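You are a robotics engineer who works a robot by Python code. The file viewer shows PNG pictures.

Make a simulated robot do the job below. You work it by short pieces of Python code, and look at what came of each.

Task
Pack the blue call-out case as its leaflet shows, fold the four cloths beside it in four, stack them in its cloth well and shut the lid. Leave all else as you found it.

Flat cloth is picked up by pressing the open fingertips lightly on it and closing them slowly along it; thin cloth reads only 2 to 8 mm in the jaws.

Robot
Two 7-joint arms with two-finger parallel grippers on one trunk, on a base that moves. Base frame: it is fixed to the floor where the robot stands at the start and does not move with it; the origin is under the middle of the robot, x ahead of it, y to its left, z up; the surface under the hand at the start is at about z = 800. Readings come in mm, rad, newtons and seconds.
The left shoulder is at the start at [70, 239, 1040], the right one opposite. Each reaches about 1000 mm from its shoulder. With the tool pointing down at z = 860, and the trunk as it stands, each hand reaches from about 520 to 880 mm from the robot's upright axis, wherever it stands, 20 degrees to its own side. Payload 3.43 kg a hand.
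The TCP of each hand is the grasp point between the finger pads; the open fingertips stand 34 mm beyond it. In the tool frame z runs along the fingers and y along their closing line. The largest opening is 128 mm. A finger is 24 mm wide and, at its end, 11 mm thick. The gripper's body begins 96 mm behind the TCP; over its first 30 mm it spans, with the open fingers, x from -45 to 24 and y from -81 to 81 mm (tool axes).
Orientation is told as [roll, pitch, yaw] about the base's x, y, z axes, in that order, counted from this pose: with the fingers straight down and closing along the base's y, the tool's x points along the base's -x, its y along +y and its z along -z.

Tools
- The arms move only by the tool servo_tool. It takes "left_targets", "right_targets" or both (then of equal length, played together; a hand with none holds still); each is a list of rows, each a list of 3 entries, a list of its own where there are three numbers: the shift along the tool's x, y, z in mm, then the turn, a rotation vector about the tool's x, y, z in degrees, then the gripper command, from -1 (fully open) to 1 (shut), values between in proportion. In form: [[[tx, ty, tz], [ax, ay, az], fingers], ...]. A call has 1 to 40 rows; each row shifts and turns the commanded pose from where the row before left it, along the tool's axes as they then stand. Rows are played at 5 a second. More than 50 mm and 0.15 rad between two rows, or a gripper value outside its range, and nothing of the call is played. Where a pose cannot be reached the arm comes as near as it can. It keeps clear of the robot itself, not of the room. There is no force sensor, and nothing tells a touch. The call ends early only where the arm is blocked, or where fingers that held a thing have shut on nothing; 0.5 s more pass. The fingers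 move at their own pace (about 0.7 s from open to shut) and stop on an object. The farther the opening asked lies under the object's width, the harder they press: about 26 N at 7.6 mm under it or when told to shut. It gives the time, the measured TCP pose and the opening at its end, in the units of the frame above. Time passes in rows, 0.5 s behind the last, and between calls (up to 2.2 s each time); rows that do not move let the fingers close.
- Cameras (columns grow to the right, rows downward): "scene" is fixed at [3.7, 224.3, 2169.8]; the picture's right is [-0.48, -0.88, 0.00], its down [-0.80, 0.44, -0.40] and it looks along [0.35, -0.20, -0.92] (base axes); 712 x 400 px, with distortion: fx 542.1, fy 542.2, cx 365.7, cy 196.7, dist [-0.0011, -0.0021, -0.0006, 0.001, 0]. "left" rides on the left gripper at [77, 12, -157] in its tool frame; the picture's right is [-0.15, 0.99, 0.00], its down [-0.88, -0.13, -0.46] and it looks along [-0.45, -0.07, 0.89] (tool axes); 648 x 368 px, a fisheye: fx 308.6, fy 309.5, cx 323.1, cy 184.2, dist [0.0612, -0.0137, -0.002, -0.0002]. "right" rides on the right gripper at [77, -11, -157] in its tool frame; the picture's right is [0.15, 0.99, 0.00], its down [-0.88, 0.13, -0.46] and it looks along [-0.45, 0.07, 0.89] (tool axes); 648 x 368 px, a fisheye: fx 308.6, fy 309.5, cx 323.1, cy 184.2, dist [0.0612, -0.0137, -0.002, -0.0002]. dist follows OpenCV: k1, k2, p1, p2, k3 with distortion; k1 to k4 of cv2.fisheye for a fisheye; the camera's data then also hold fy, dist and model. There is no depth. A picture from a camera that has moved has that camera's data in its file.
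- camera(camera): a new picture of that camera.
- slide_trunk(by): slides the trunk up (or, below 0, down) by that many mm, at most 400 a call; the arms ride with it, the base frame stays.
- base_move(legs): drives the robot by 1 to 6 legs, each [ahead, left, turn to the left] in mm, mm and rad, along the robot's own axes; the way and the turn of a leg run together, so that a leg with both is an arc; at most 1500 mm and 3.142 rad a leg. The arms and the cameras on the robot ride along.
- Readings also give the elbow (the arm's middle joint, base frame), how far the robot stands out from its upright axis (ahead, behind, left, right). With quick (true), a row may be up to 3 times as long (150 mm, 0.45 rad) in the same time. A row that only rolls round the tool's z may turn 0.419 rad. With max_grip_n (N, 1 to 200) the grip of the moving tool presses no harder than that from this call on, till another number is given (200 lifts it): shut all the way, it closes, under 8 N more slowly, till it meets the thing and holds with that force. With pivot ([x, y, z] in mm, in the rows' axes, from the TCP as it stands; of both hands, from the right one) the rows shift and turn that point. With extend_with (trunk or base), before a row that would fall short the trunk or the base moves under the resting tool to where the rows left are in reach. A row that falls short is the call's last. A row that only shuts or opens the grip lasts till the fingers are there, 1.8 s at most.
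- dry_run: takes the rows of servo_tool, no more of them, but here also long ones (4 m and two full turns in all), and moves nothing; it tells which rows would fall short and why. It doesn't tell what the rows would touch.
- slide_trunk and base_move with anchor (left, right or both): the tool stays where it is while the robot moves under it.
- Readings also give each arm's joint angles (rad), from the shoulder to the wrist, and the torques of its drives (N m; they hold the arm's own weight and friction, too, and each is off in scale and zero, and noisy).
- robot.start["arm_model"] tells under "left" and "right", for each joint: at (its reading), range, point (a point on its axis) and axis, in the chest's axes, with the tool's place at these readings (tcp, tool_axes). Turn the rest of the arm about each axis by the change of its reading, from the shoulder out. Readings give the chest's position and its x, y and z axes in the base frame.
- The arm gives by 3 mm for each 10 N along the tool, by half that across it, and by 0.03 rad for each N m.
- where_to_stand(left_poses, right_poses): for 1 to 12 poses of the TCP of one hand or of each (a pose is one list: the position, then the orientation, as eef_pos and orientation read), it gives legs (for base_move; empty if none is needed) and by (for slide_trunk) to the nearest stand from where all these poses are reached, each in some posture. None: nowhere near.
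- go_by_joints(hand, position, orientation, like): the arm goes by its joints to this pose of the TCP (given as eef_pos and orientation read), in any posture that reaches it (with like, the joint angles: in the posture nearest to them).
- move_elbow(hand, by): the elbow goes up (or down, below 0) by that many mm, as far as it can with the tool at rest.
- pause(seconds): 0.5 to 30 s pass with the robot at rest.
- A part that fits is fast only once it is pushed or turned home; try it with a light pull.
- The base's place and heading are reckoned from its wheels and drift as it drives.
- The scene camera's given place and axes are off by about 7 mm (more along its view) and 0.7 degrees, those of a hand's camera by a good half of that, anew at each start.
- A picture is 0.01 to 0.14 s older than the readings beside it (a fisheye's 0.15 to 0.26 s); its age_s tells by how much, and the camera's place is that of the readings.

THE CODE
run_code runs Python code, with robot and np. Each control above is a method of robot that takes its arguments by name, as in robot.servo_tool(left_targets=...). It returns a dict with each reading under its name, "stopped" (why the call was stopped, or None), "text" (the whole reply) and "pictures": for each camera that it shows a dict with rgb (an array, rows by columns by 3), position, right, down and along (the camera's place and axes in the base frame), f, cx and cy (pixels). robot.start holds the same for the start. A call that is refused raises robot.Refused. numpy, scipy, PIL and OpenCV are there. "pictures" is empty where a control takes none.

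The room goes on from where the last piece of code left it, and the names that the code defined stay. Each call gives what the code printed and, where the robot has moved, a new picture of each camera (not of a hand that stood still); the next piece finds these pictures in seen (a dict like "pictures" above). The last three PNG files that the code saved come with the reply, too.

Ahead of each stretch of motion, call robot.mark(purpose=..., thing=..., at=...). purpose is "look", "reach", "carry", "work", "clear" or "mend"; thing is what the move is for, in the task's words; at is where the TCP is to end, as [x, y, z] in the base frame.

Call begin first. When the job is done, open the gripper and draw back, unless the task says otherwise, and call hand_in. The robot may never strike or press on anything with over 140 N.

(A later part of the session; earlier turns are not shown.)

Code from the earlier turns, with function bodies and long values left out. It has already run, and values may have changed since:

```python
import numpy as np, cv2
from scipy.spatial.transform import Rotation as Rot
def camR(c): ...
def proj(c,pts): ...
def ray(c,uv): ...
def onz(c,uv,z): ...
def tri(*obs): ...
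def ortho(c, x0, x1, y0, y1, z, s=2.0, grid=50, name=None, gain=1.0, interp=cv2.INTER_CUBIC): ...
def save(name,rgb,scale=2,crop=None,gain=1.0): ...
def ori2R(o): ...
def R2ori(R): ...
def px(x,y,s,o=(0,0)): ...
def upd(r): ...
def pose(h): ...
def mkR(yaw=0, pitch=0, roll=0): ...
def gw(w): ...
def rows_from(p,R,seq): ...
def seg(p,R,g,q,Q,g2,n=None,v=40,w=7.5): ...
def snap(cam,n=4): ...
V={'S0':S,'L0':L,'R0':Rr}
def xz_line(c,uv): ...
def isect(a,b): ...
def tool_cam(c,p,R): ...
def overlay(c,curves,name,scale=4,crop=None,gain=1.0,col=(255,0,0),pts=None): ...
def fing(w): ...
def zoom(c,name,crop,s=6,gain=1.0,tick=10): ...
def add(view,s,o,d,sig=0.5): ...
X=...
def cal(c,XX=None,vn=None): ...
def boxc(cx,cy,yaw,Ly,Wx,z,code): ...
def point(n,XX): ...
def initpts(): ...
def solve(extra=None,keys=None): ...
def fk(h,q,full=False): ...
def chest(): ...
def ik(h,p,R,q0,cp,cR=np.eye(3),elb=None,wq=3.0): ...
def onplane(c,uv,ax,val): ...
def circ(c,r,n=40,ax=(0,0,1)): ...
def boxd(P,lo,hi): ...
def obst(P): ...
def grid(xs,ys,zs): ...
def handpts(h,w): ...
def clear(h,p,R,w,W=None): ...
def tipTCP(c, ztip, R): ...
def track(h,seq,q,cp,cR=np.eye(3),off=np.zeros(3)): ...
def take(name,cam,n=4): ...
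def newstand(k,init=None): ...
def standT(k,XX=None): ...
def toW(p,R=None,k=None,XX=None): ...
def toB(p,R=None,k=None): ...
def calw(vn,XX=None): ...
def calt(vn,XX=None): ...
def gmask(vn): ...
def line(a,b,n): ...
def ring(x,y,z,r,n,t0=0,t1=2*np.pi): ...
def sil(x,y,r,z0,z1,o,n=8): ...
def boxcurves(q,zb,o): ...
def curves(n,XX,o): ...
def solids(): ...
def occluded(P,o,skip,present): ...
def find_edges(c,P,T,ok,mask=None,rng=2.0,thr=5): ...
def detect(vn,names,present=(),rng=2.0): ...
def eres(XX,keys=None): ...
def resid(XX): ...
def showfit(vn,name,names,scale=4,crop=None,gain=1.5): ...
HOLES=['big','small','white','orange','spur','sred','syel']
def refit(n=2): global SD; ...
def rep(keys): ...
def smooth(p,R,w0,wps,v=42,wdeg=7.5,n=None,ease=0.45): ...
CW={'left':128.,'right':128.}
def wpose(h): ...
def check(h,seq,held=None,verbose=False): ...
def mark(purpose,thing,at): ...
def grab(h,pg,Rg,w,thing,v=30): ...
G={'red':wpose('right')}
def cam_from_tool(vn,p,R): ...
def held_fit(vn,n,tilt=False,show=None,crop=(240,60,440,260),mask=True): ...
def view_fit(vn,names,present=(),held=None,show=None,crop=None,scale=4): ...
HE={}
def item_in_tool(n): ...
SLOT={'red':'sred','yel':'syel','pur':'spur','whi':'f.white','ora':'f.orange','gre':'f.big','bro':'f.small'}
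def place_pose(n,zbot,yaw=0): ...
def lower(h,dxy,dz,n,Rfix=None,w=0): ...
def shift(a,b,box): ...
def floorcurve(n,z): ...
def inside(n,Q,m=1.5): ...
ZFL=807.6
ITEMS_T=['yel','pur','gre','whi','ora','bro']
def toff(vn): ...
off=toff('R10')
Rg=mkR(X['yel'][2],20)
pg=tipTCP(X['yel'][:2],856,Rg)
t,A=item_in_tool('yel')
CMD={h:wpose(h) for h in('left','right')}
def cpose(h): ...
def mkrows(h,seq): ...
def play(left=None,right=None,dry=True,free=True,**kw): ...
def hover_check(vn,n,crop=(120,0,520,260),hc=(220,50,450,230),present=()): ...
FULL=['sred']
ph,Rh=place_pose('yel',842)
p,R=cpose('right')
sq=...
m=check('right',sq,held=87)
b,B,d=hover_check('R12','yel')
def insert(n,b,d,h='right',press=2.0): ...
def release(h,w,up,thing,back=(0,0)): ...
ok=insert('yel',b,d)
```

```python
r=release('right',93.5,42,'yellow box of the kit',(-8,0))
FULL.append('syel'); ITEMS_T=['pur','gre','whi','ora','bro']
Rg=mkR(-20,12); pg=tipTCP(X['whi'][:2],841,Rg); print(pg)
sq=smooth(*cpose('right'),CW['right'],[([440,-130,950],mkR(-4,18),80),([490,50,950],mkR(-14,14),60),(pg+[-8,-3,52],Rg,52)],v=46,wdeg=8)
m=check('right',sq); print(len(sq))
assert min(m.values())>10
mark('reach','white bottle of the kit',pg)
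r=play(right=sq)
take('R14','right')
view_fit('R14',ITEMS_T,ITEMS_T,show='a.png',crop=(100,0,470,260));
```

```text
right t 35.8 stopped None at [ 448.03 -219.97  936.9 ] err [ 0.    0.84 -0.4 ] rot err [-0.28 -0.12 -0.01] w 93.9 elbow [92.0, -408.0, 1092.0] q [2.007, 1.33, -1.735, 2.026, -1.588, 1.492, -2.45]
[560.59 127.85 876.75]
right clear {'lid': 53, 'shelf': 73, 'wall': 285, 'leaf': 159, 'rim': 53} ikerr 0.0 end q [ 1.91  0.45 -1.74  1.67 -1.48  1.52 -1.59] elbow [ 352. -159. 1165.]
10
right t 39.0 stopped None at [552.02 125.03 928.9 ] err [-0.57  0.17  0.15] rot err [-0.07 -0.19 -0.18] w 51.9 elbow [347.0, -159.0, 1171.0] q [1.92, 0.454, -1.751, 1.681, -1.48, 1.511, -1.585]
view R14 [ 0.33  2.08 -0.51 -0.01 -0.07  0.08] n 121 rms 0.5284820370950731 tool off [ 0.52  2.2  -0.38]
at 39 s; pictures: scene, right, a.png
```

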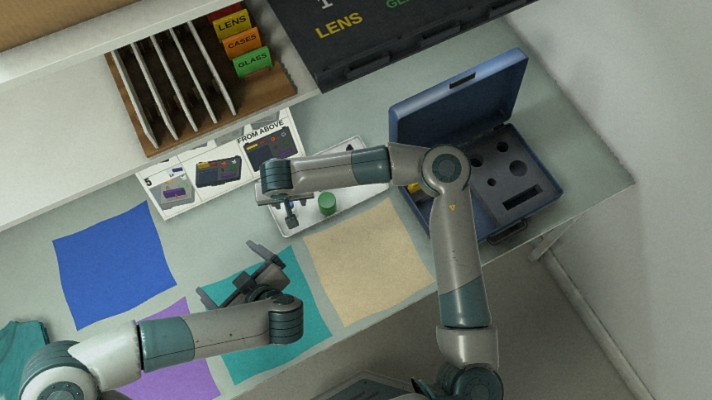

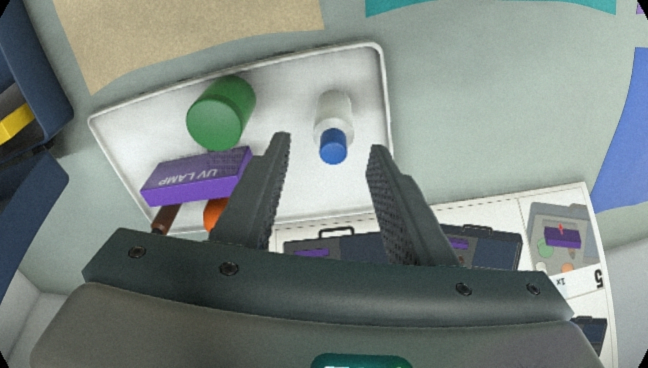

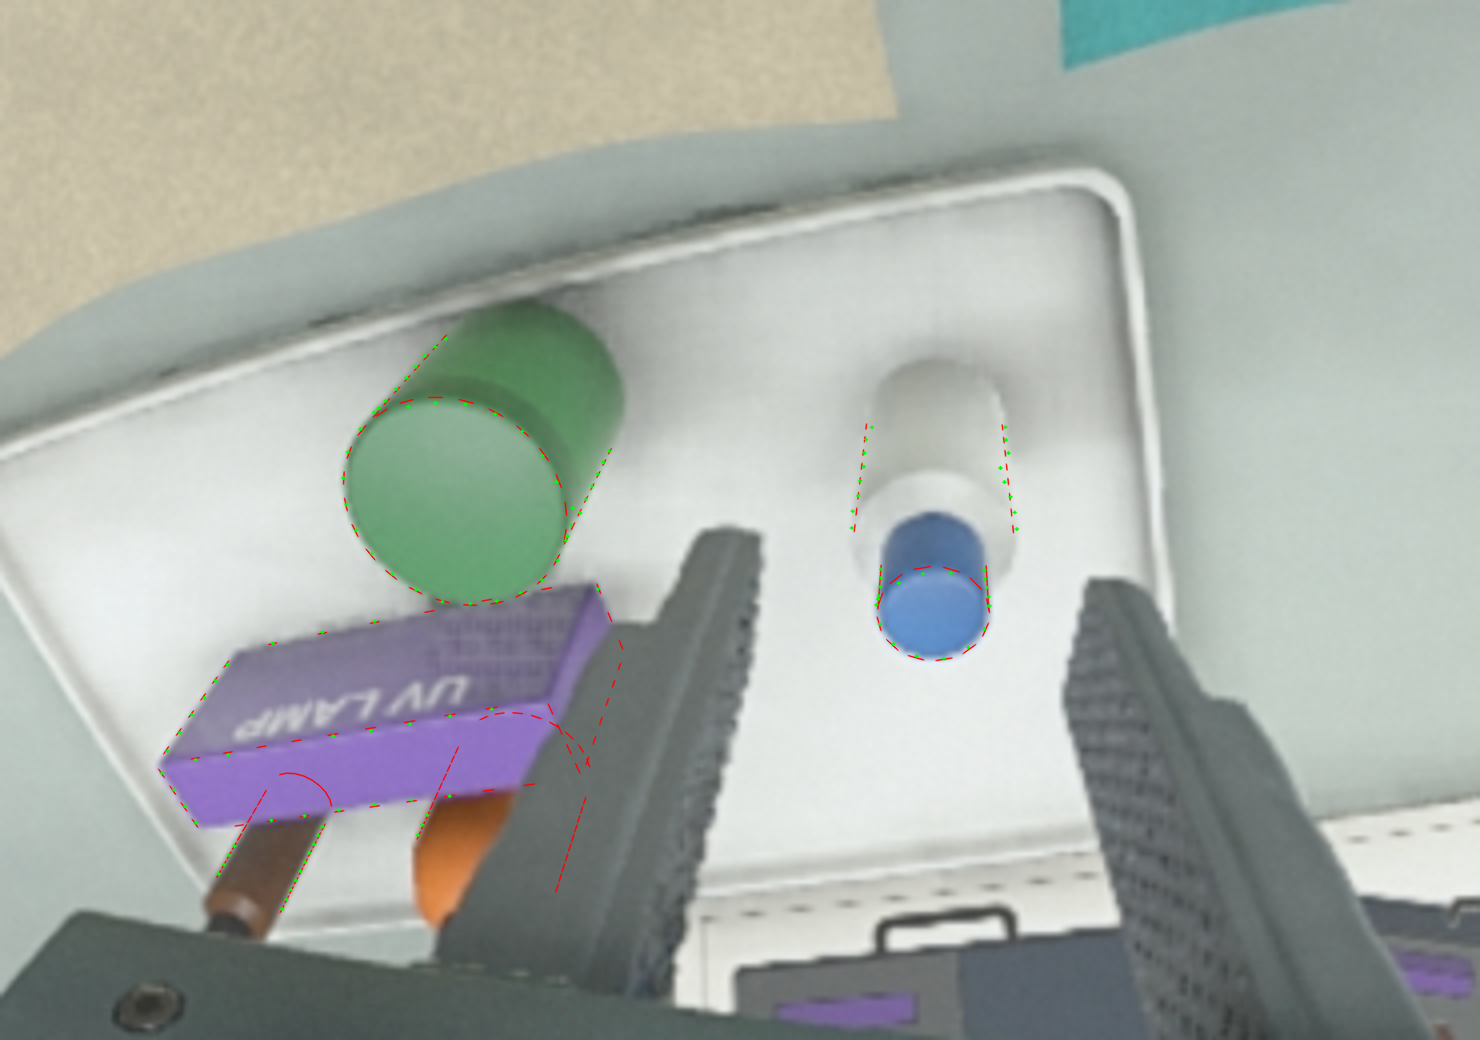

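```python
_curves0=curves
def curves(n,XX,o):
    P,T,ok=_curves0(n,XX,o)
    if n in('whi','gre'):
        q=XX[n]; s,a0,da=sil(q[0],q[1],q[2],0,1,o); a,b=ring(q[0],q[1],XX['ztray'][0],q[2],12,a0-1.1,a0+1.3)
        return np.r_[P,a],np.r_[T,b],np.r_[ok,np.ones(12,bool)]
    return P,T,ok
def grab(h,pg,Rg,w,thing,v=30):
    sq=smooth(*cpose(h),CW[h],[(pg,Rg,w)],v=v)+[(pg,Rg,0)]
    mark('reach',thing,pg)
    return play(**{h:sq},dry=False)
r=grab('right',pg-toff('R14'),Rg,50,'white bottle of the kit')
take('R15','right'); G['whi']=view_fit('R15',['pur','gre','bro','ora'],ITEMS_T)
HE['whi']=held_fit('R15','whi',show='b.png',crop=(250,70,420,240))
t,A=item_in_tool('whi'); print(t)
```

```text
right t 40.9 stopped None at [559.61 125.66 877.4 ] err [-0.45  0.01  0.27] rot err [-0.03 -0.08 -0.18] w 30.6 elbow [355.0, -157.0, 1145.0] q [1.857, 0.447, -1.799, 1.684, -1.541, 1.44, -1.567]
view R15 [ 0.6   1.23 -0.39  0.05 -0.   -0.02] n 83 rms 0.46363994645778317 tool off [ 0.59  1.33 -0.41]
held whi [-0.52 -0.51  0.15  0.27  0.02 -0.  ] n 38 rms 0.5719070736131298
[10.64  0.24 72.36]
at 41 s; pictures: scene, right, b.png
```

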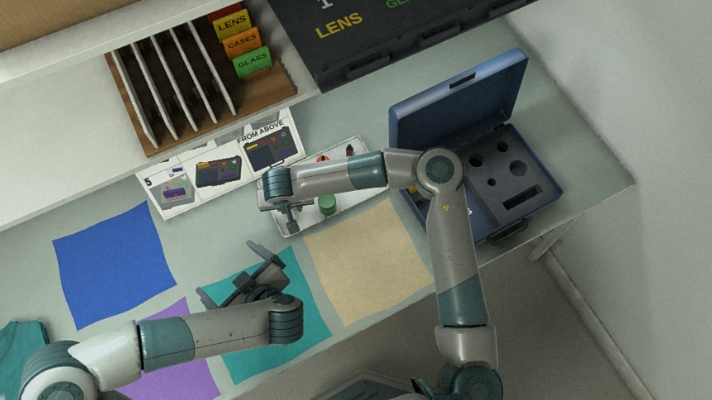

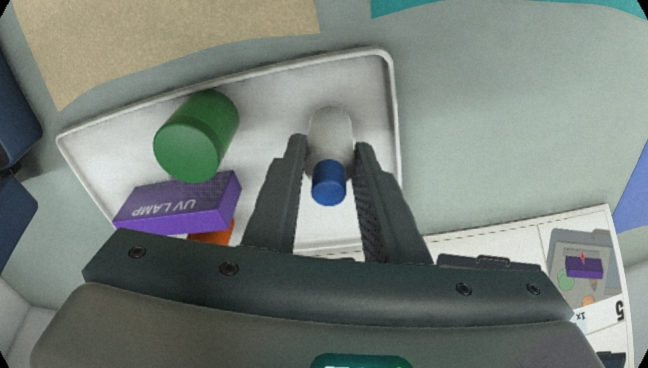

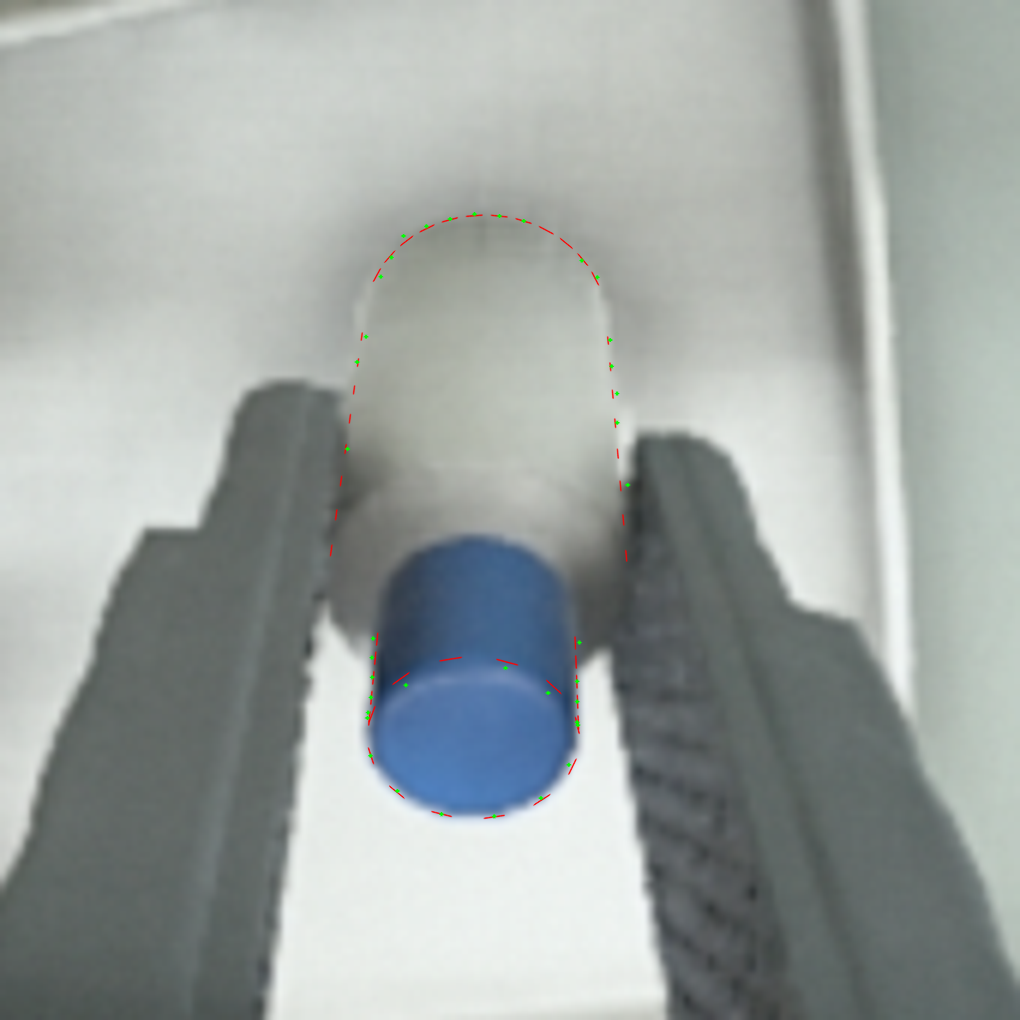

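```python
HE['whi'][3:]=0
ph,Rh=place_pose('whi',842,-25); print(ph,np.degrees(R2ori(Rh)))
p,R=cpose('right')
sq=smooth(p,R,0,[(p+[-6,-2,45],R,0),([455,30,950],None,0),([385,-200,953],mkR(-32,12),0),([405,-400,945],Rh,0),(ph,Rh,0)],v=46)
m=check('right',sq,held=31); print(len(sq)); assert min(m.values())>10
mark('carry','white bottle of the kit',place_pose('whi',ZFL,-25)[0])
r=play(right=sq)
b,B,d=hover_check('R16','whi',crop=(60,0,460,260),hc=(250,70,420,240))
```

```text
[ 449.14 -470.15  914.98] [  0.05 -12.07 -45.24]
right clear {'lid': 32, 'shelf': 85, 'wall': 218, 'leaf': 147, 'rim': 32} ikerr 0.0 end q [ 2.03  1.37 -1.85  1.41 -1.66  1.61 -2.34] elbow [  82. -413. 1083.]
17
right t 45.6 stopped None at [ 449.58 -469.27  915.1 ] err [0.44 0.88 0.12] rot err [-0.12  0.1   0.04] w 30.6 elbow [79.0, -412.0, 1085.0] q [2.033, 1.367, -1.852, 1.415, -1.665, 1.609, -2.327]
held whi [-0.99 -0.64  0.68  0.1   0.12 -0.  ] n 40 rms 0.6051285382608168
view R16 [-0.06 -1.41 -1.64 -0.01  0.02 -0.1 ] n 37 rms 0.3209722423837374 tool off [-0.23 -1.59 -1.67]
bottom [ 452.26 -474.09  840.98] needs [0.42 0.8 ] item turn (deg about x,y,z) [ -0.04   0.19 -25.09]
at 46 s; pictures: scene, right, b.png, a.png
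```

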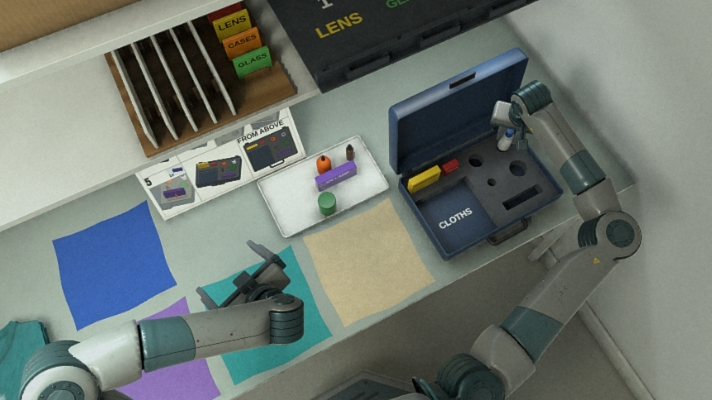

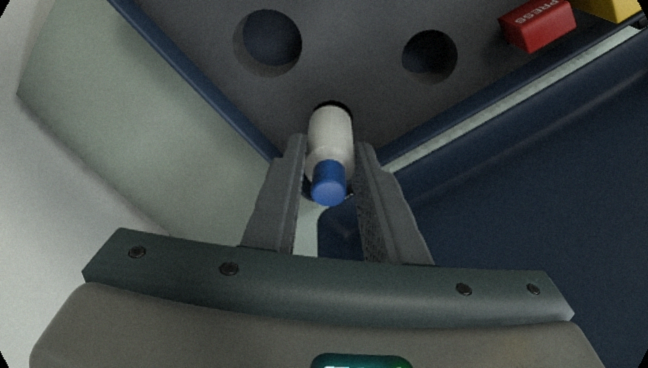

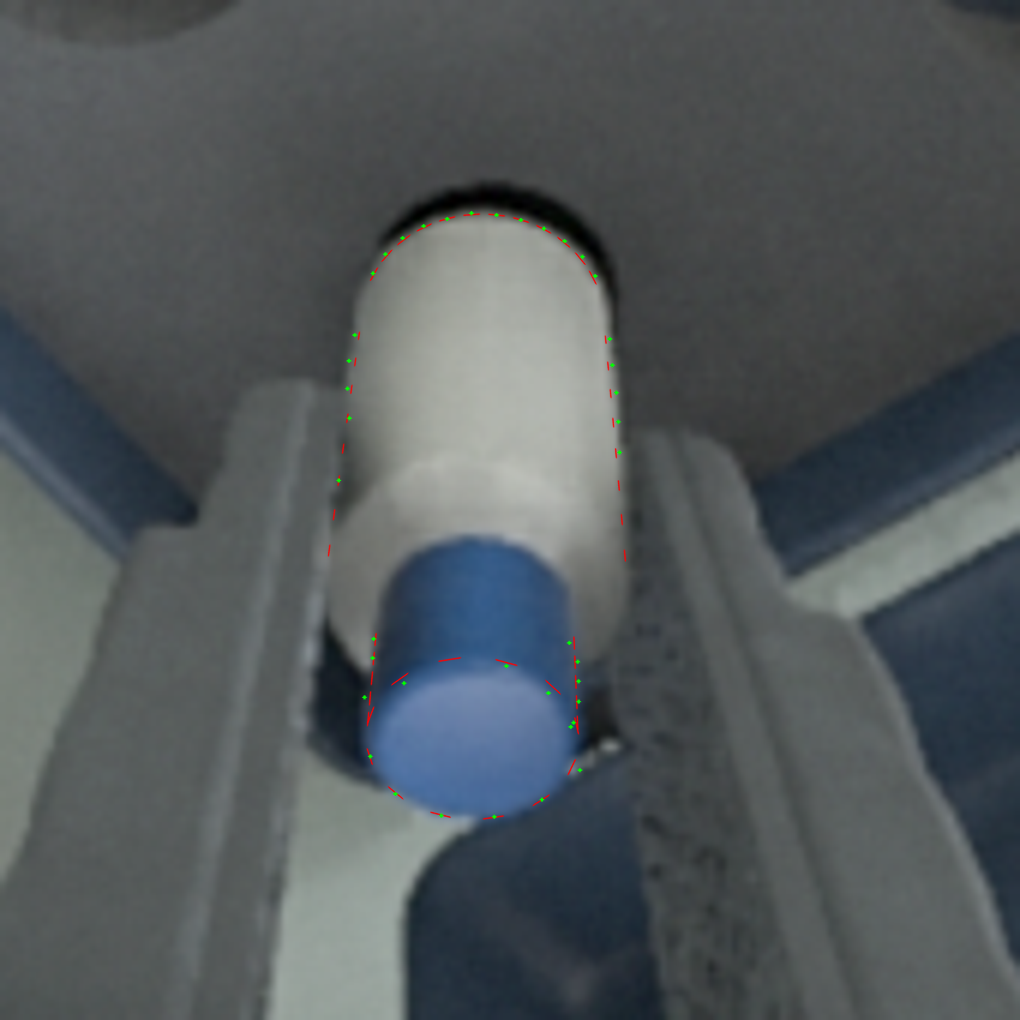

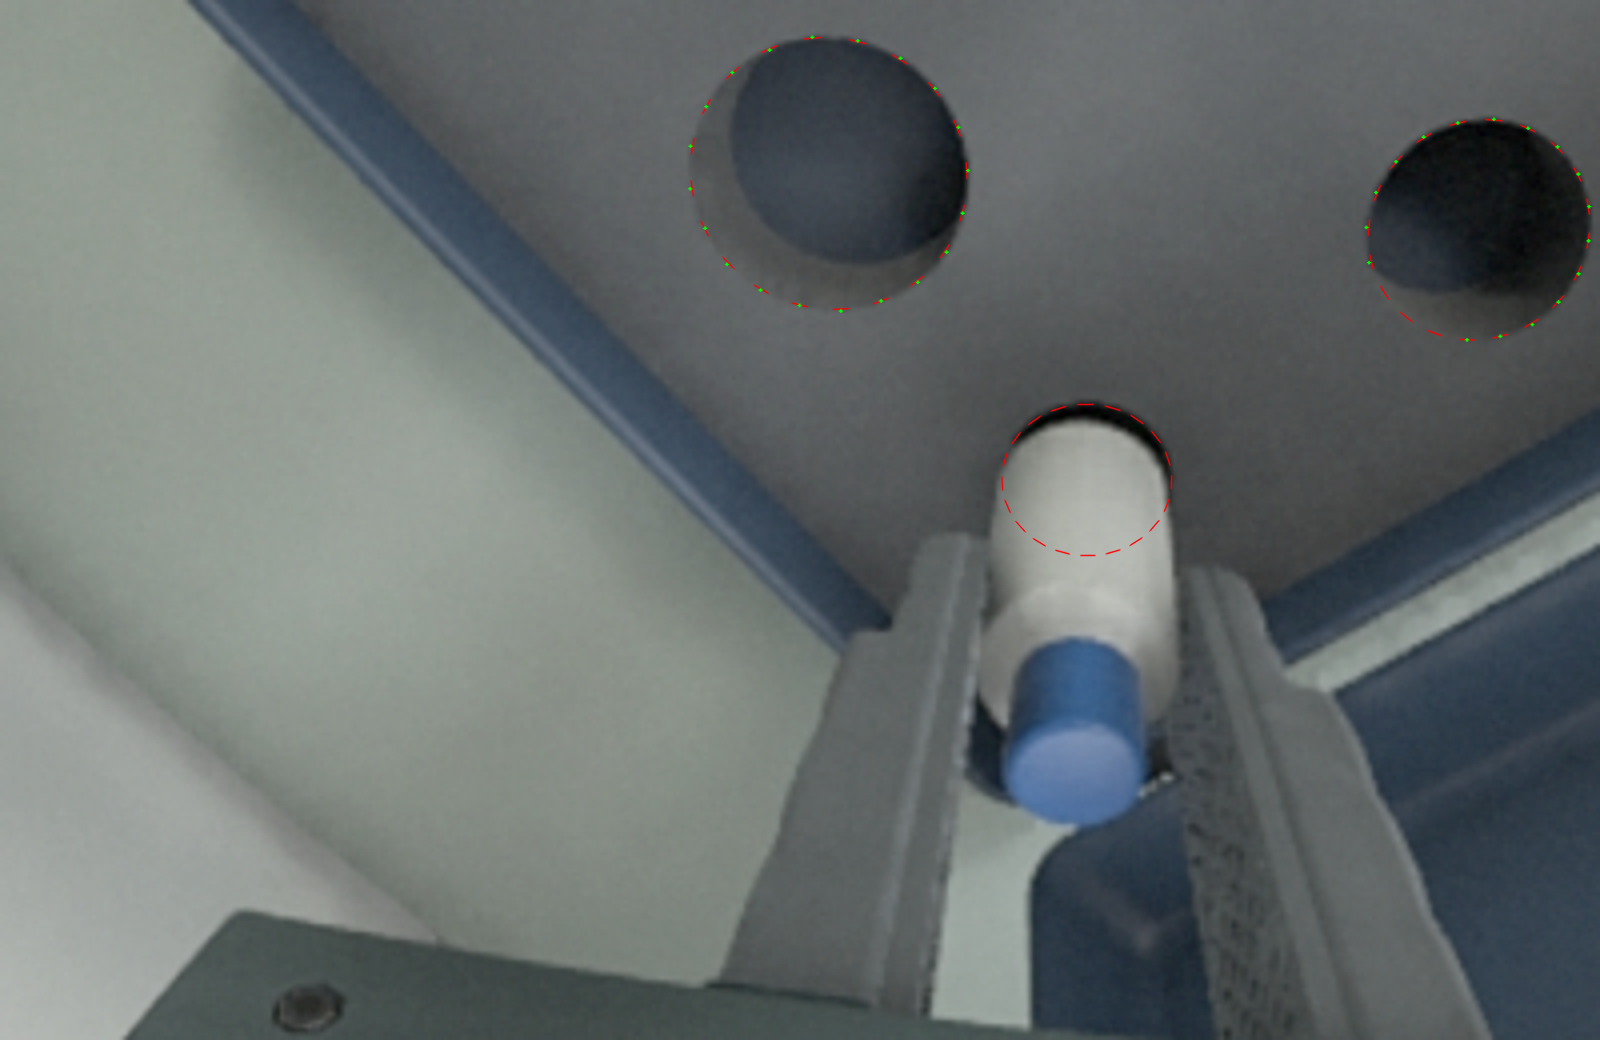

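```python
ok=insert('whi',b,d); print(ok)
take('R17','right',2); held_fit('R17','whi');
```

```text
right t 46.6 stopped None at [ 449.87 -468.77  903.6 ] err [0.18 0.32 0.21] rot err [-0.09  0.07  0.03] w 30.6 elbow [77.0, -413.0, 1082.0] q [2.012, 1.372, -1.855, 1.424, -1.667, 1.587, -2.321]
lag at mouth 0.12320937161825896 [10.42, -10.31, 12.11, 0.05, -0.34, -0.22, -0.06]
right t 47.6 stopped None at [ 450.27 -468.46  881.4 ] err [0.58 0.62 1.77] rot err [-0.09 -0.09  0.05] w 30.6 elbow [76.0, -414.0, 1076.0] q [1.97, 1.381, -1.862, 1.436, -1.67, 1.536, -2.311]
bottom now 807.2827031345531 [9.34, -9.29, 11.06, -0.05, -0.52, -0.23, -0.12]
True
held whi [-0.07 -0.74  0.01  0.01  0.01 -0.  ] n 24 rms 0.5570987842230012
at 48 s; pictures: scene, right
```

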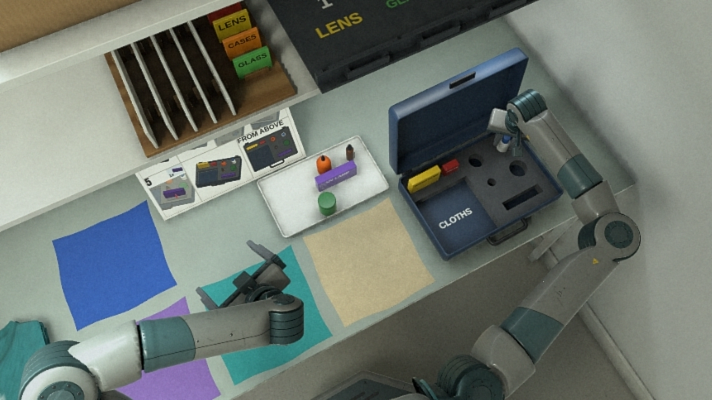

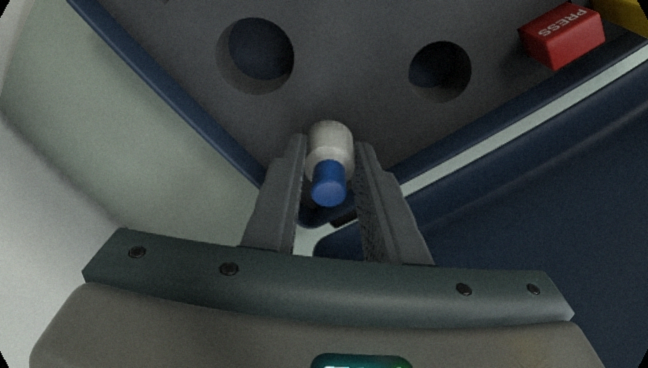

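```python
r=release('right',43,54,'white bottle of the kit',(-6,6))
FULL.append('white'); ITEMS_T=['pur','gre','ora','bro']
Rg=mkR(-12,20); pg=tipTCP(X['ora'][:2],834.5,Rg); print(pg)
sq=smooth(*cpose('right'),CW['right'],[([400,-370,948],mkR(-42,14),46),([395,-190,952],mkR(-30,17),52),([490,-20,950],mkR(-17,20),58),(pg+[-18,3,60],Rg,60)],v=47,wdeg=8)
m=check('right',sq); print(len(sq))
assert min(m.values())>10
mark('reach','orange bottle of the kit',pg)
r=play(right=sq)
take('R18','right')
view_fit('R18',ITEMS_T,ITEMS_T,show='a.png',crop=(130,0,480,230));
q=X['ora']; qb=X['bro']
overlay(calw('R4'),[circ([q[0],q[1],z],q[2]) for z in(835,845,855)]+[circ([qb[0],qb[1],z],qb[2]) for z in(845,855)],'b.png',8,(400,0,520,190));
```

```text
right t 48.7 stopped None at [ 444.35 -463.39  934.5 ] err [ 0.66 -0.3  -0.4 ] rot err [-0.01 -0.01  0.11] w 42.6 elbow [77.0, -413.0, 1087.0] q [2.037, 1.37, -1.799, 1.435, -1.672, 1.665, -2.318]
[637.05  -9.47 870.55]
right clear {'lid': 48, 'shelf': 40, 'wall': 249, 'leaf': 104, 'rim': 61} ikerr 0.0 end q [ 1.88  0.67 -1.74  1.62 -1.65  1.44 -1.98] elbow [ 314. -241. 1140.]
15
right t 53.1 stopped None at [619.12  -7.12 931.5 ] err [ 0.07 -0.65  0.95] rot err [ 0.29  0.06 -0.  ] w 59.5 elbow [308.0, -241.0, 1149.0] q [1.899, 0.67, -1.77, 1.623, -1.635, 1.419, -1.977]
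view R18 [ 0.13  1.24 -0.2   0.04 -0.04 -0.04] n 88 rms 0.32495961512668964 tool off [ 0.21  1.24 -0.12]
at 53 s; pictures: scene, right, a.png, b.png
```

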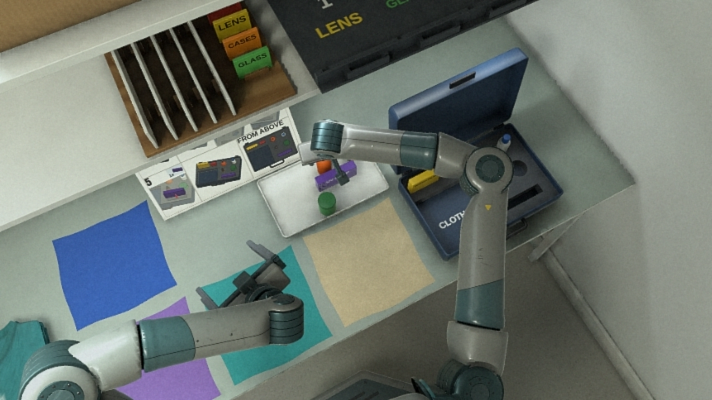

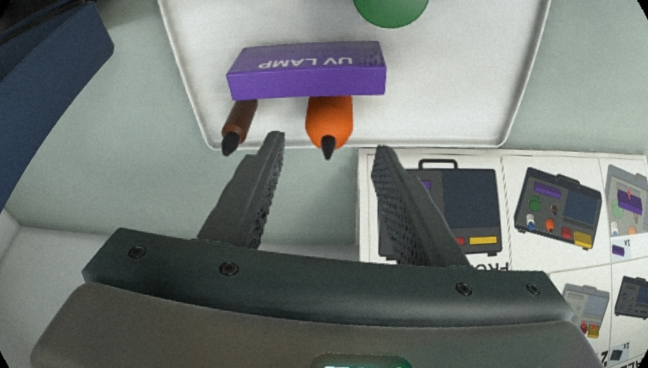

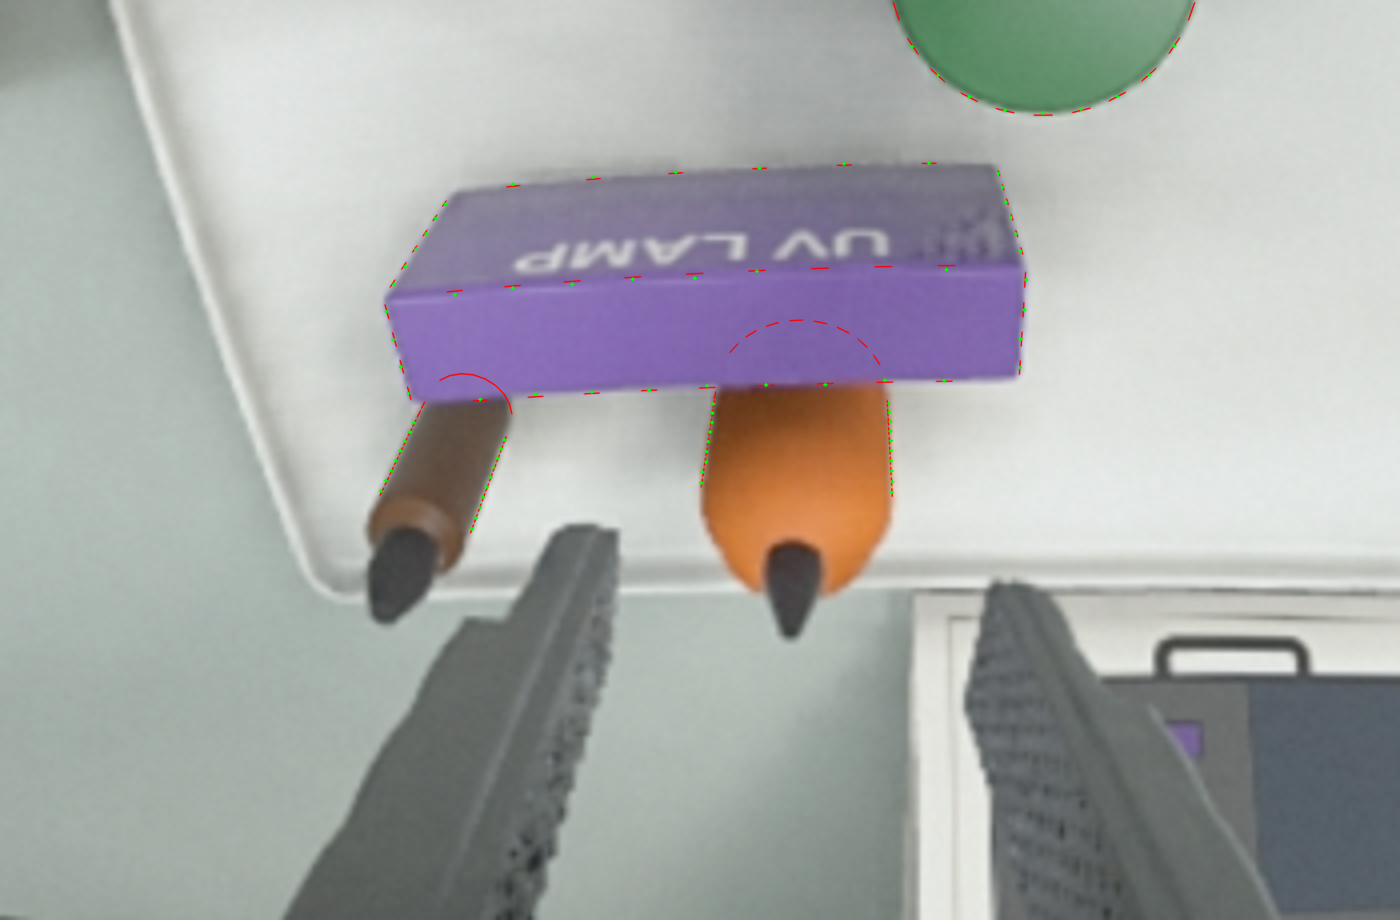

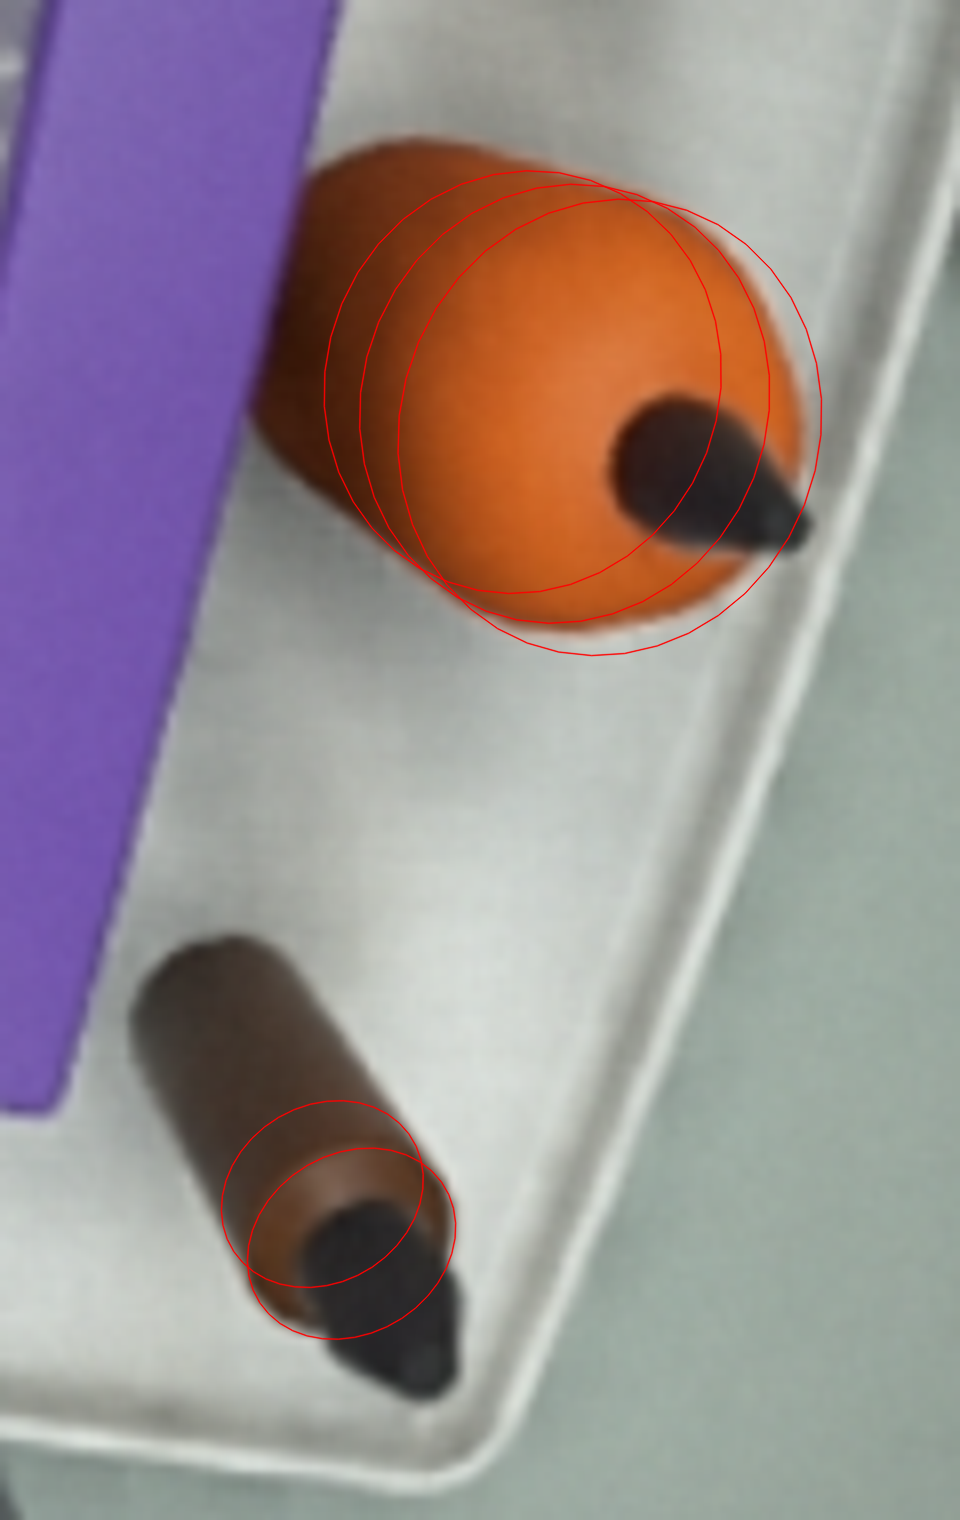

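```python
pg=tipTCP(X['ora'][:2]+[1.5,-0.3],833.6,Rg)
p,R=cpose('right'); tgt=pg-toff('R18')
sq=smooth(p,R,60,[(tgt+[-4,1,28],Rg,60),(tgt,Rg,58)],v=32)+[(tgt,Rg,0)]
mark('reach','orange bottle of the kit',pg); r=play(right=sq,dry=False)
take('R19','right'); G['ora']=view_fit('R19',['pur','gre','bro'],ITEMS_T)
HE['ora']=np.zeros(6); t,A=item_in_tool('ora'); print(t)
c=cam_from_tool('R19',*G['ora']); q=X['ora']
overlay(c,[circ([q[0],q[1],z],q[2]) for z in(804,846)]+[[[q[0],q[1],860],[q[0],q[1],888]]],'b.png',6,(250,70,420,240));
```

```text
right t 55.6 stopped None at [639.04 -11.84 870.1 ] err [ 0.7  -0.84  0.33] rot err [ 0.18  0.08 -0.04] w 26.6 elbow [320.0, -237.0, 1116.0] q [1.803, 0.658, -1.792, 1.578, -1.709, 1.339, -1.986]
view R19 [-0.23  1.04 -0.03  0.06 -0.03 -0.01] n 69 rms 0.5812347003425874 tool off [-0.16  1.14  0.03]
[16.76  0.57 64.42]
at 56 s; pictures: scene, right, b.png
```

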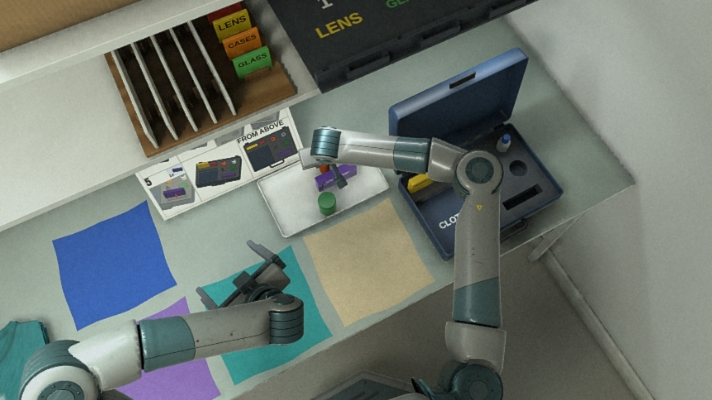

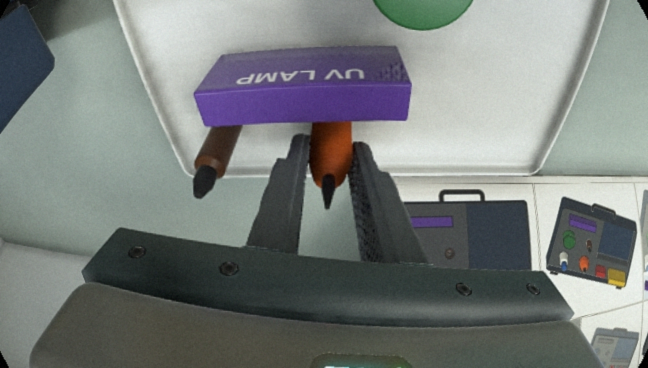

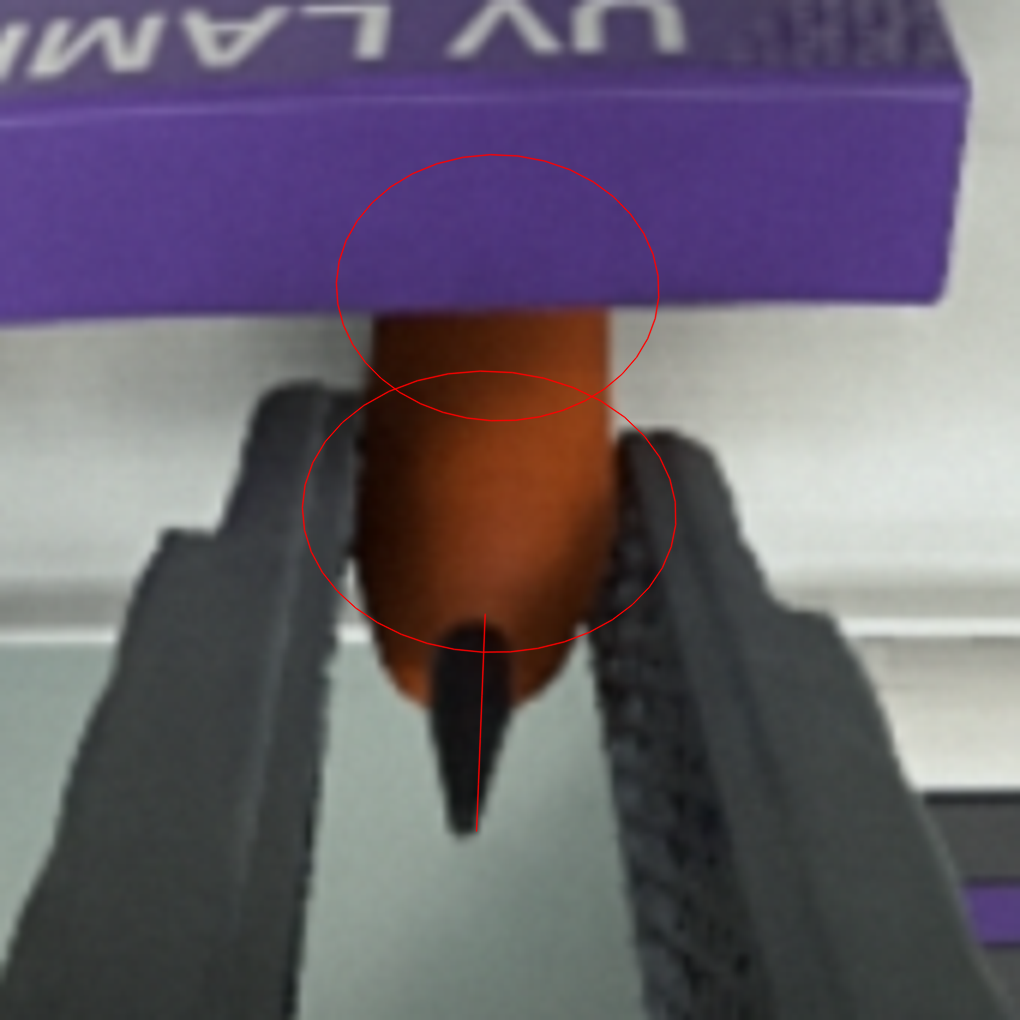

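```python
p,R=cpose('right')
mark('carry','orange bulb of the kit',place_pose('ora',ZFL,-30)[0])
sq=[(p,R,32),(p,R,32)]+smooth(p,R,32,[(p+[-1,0,35],R,32),(p+[-10,2,68],R,32)])
r=play(right=sq,dry=False)
take('R20','right')
c=cam_from_tool('R20',*G['ora']); q=X['ora']
overlay(c,[circ([q[0],q[1],z],q[2]) for z in(804,846)]+[[[q[0],q[1],860],[q[0],q[1],888]]],'b.png',6,(250,70,420,240));
```

```text
right t 57.3 stopped None at [628.33  -9.28 938.  ] err [-0.22 -0.03  0.13] rot err [ 0.03 -0.16 -0.05] w 33.4 elbow [311.0, -236.0, 1151.0] q [1.902, 0.658, -1.766, 1.583, -1.63, 1.422, -2.005]
at 57 s; pictures: scene, right, b.png
```

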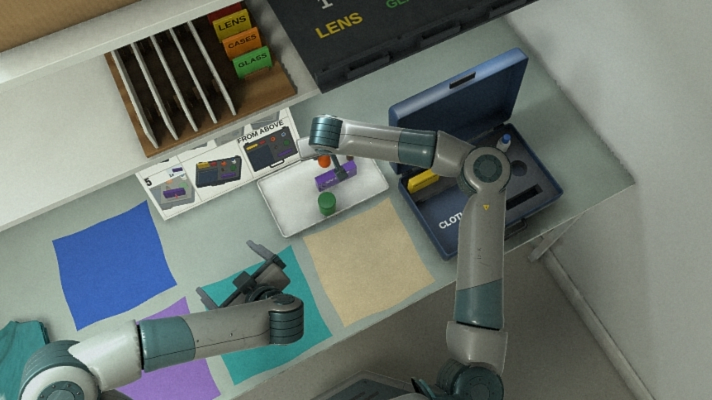

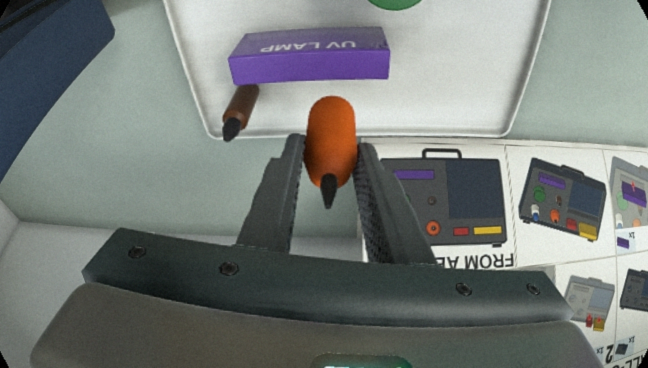

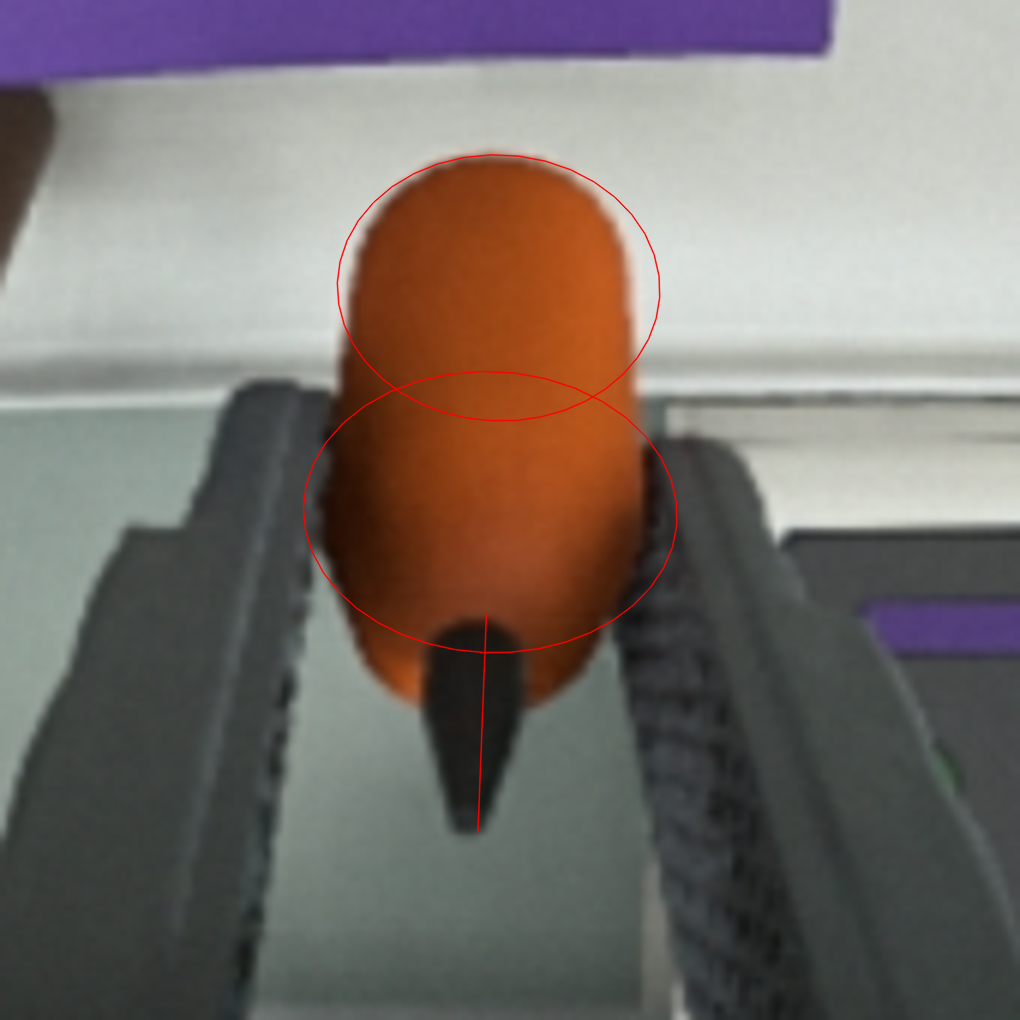

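```python
HE['ora']=np.array([-0.17,-0.78,0,0,0,0.])
ph,Rh=place_pose('ora',842,-23); print(ph,np.degrees(R2ori(Rh)))
p,R=cpose('right')
sq=smooth(p,R,32,[([500,-30,943],None,32),([395,-150,945],mkR(-25,20),32),([390,-300,940],Rh,32),(ph+[-8,6,14],Rh,32),(ph,Rh,32)],v=46)
m=check('right',sq,held=34); print(len(sq)); assert min(m.values())>10
mark('carry','orange bulb of the kit',place_pose('ora',ZFL,-23)[0])
r=play(right=sq)
take('R21','right')
pt,Rt=view_fit('R21',[k for k in HOLES if k not in FULL],(),held='ora',show='a.png',crop=(60,0,460,260),scale=4)
t,A=item_in_tool('ora'); b=pt+Rt@t; d=X['f.orange']-b[:2]; print(b,d,np.degrees(Rot.from_matrix(Rt@A).as_rotvec()))
c=cam_from_tool('R21',pt,Rt)
overlay(c,[circ(b,q[2]),[b+Rt@A@[0,0,56],b+Rt@A@[0,0,84]],circ(np.r_[X['f.orange'],X['zf']],X['r.orange'][0])],'b.png',6,(250,70,420,240),1.4);
```

```text
[ 447.92 -381.7   908.27] [  0.24 -19.9  -35.17]
right clear {'lid': 43, 'shelf': 37, 'wall': 265, 'leaf': 126, 'rim': 28} ikerr 0.0 end q [ 2.03  1.43 -1.84  1.78 -1.75  1.53 -2.19] elbow [  58. -419. 1071.]
14
right t 60.9 stopped None at [ 448.44 -381.77  908.7 ] err [ 0.52 -0.07  0.43] rot err [0.   0.02 0.09] w 33.4 elbow [56.0, -419.0, 1074.0] q [2.033, 1.426, -1.843, 1.784, -1.754, 1.534, -2.19]
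view R21 [-0.15 -0.3  -0.28  0.02  0.01 -0.1 ] n 51 rms 0.27098375695346855 tool off [-0.27 -0.43 -0.32]
[ 453.2  -385.68  842.1 ] [-0.21  0.47] [  0.02   0.04 -23.04]
at 61 s; pictures: scene, right, a.png, b.png
```

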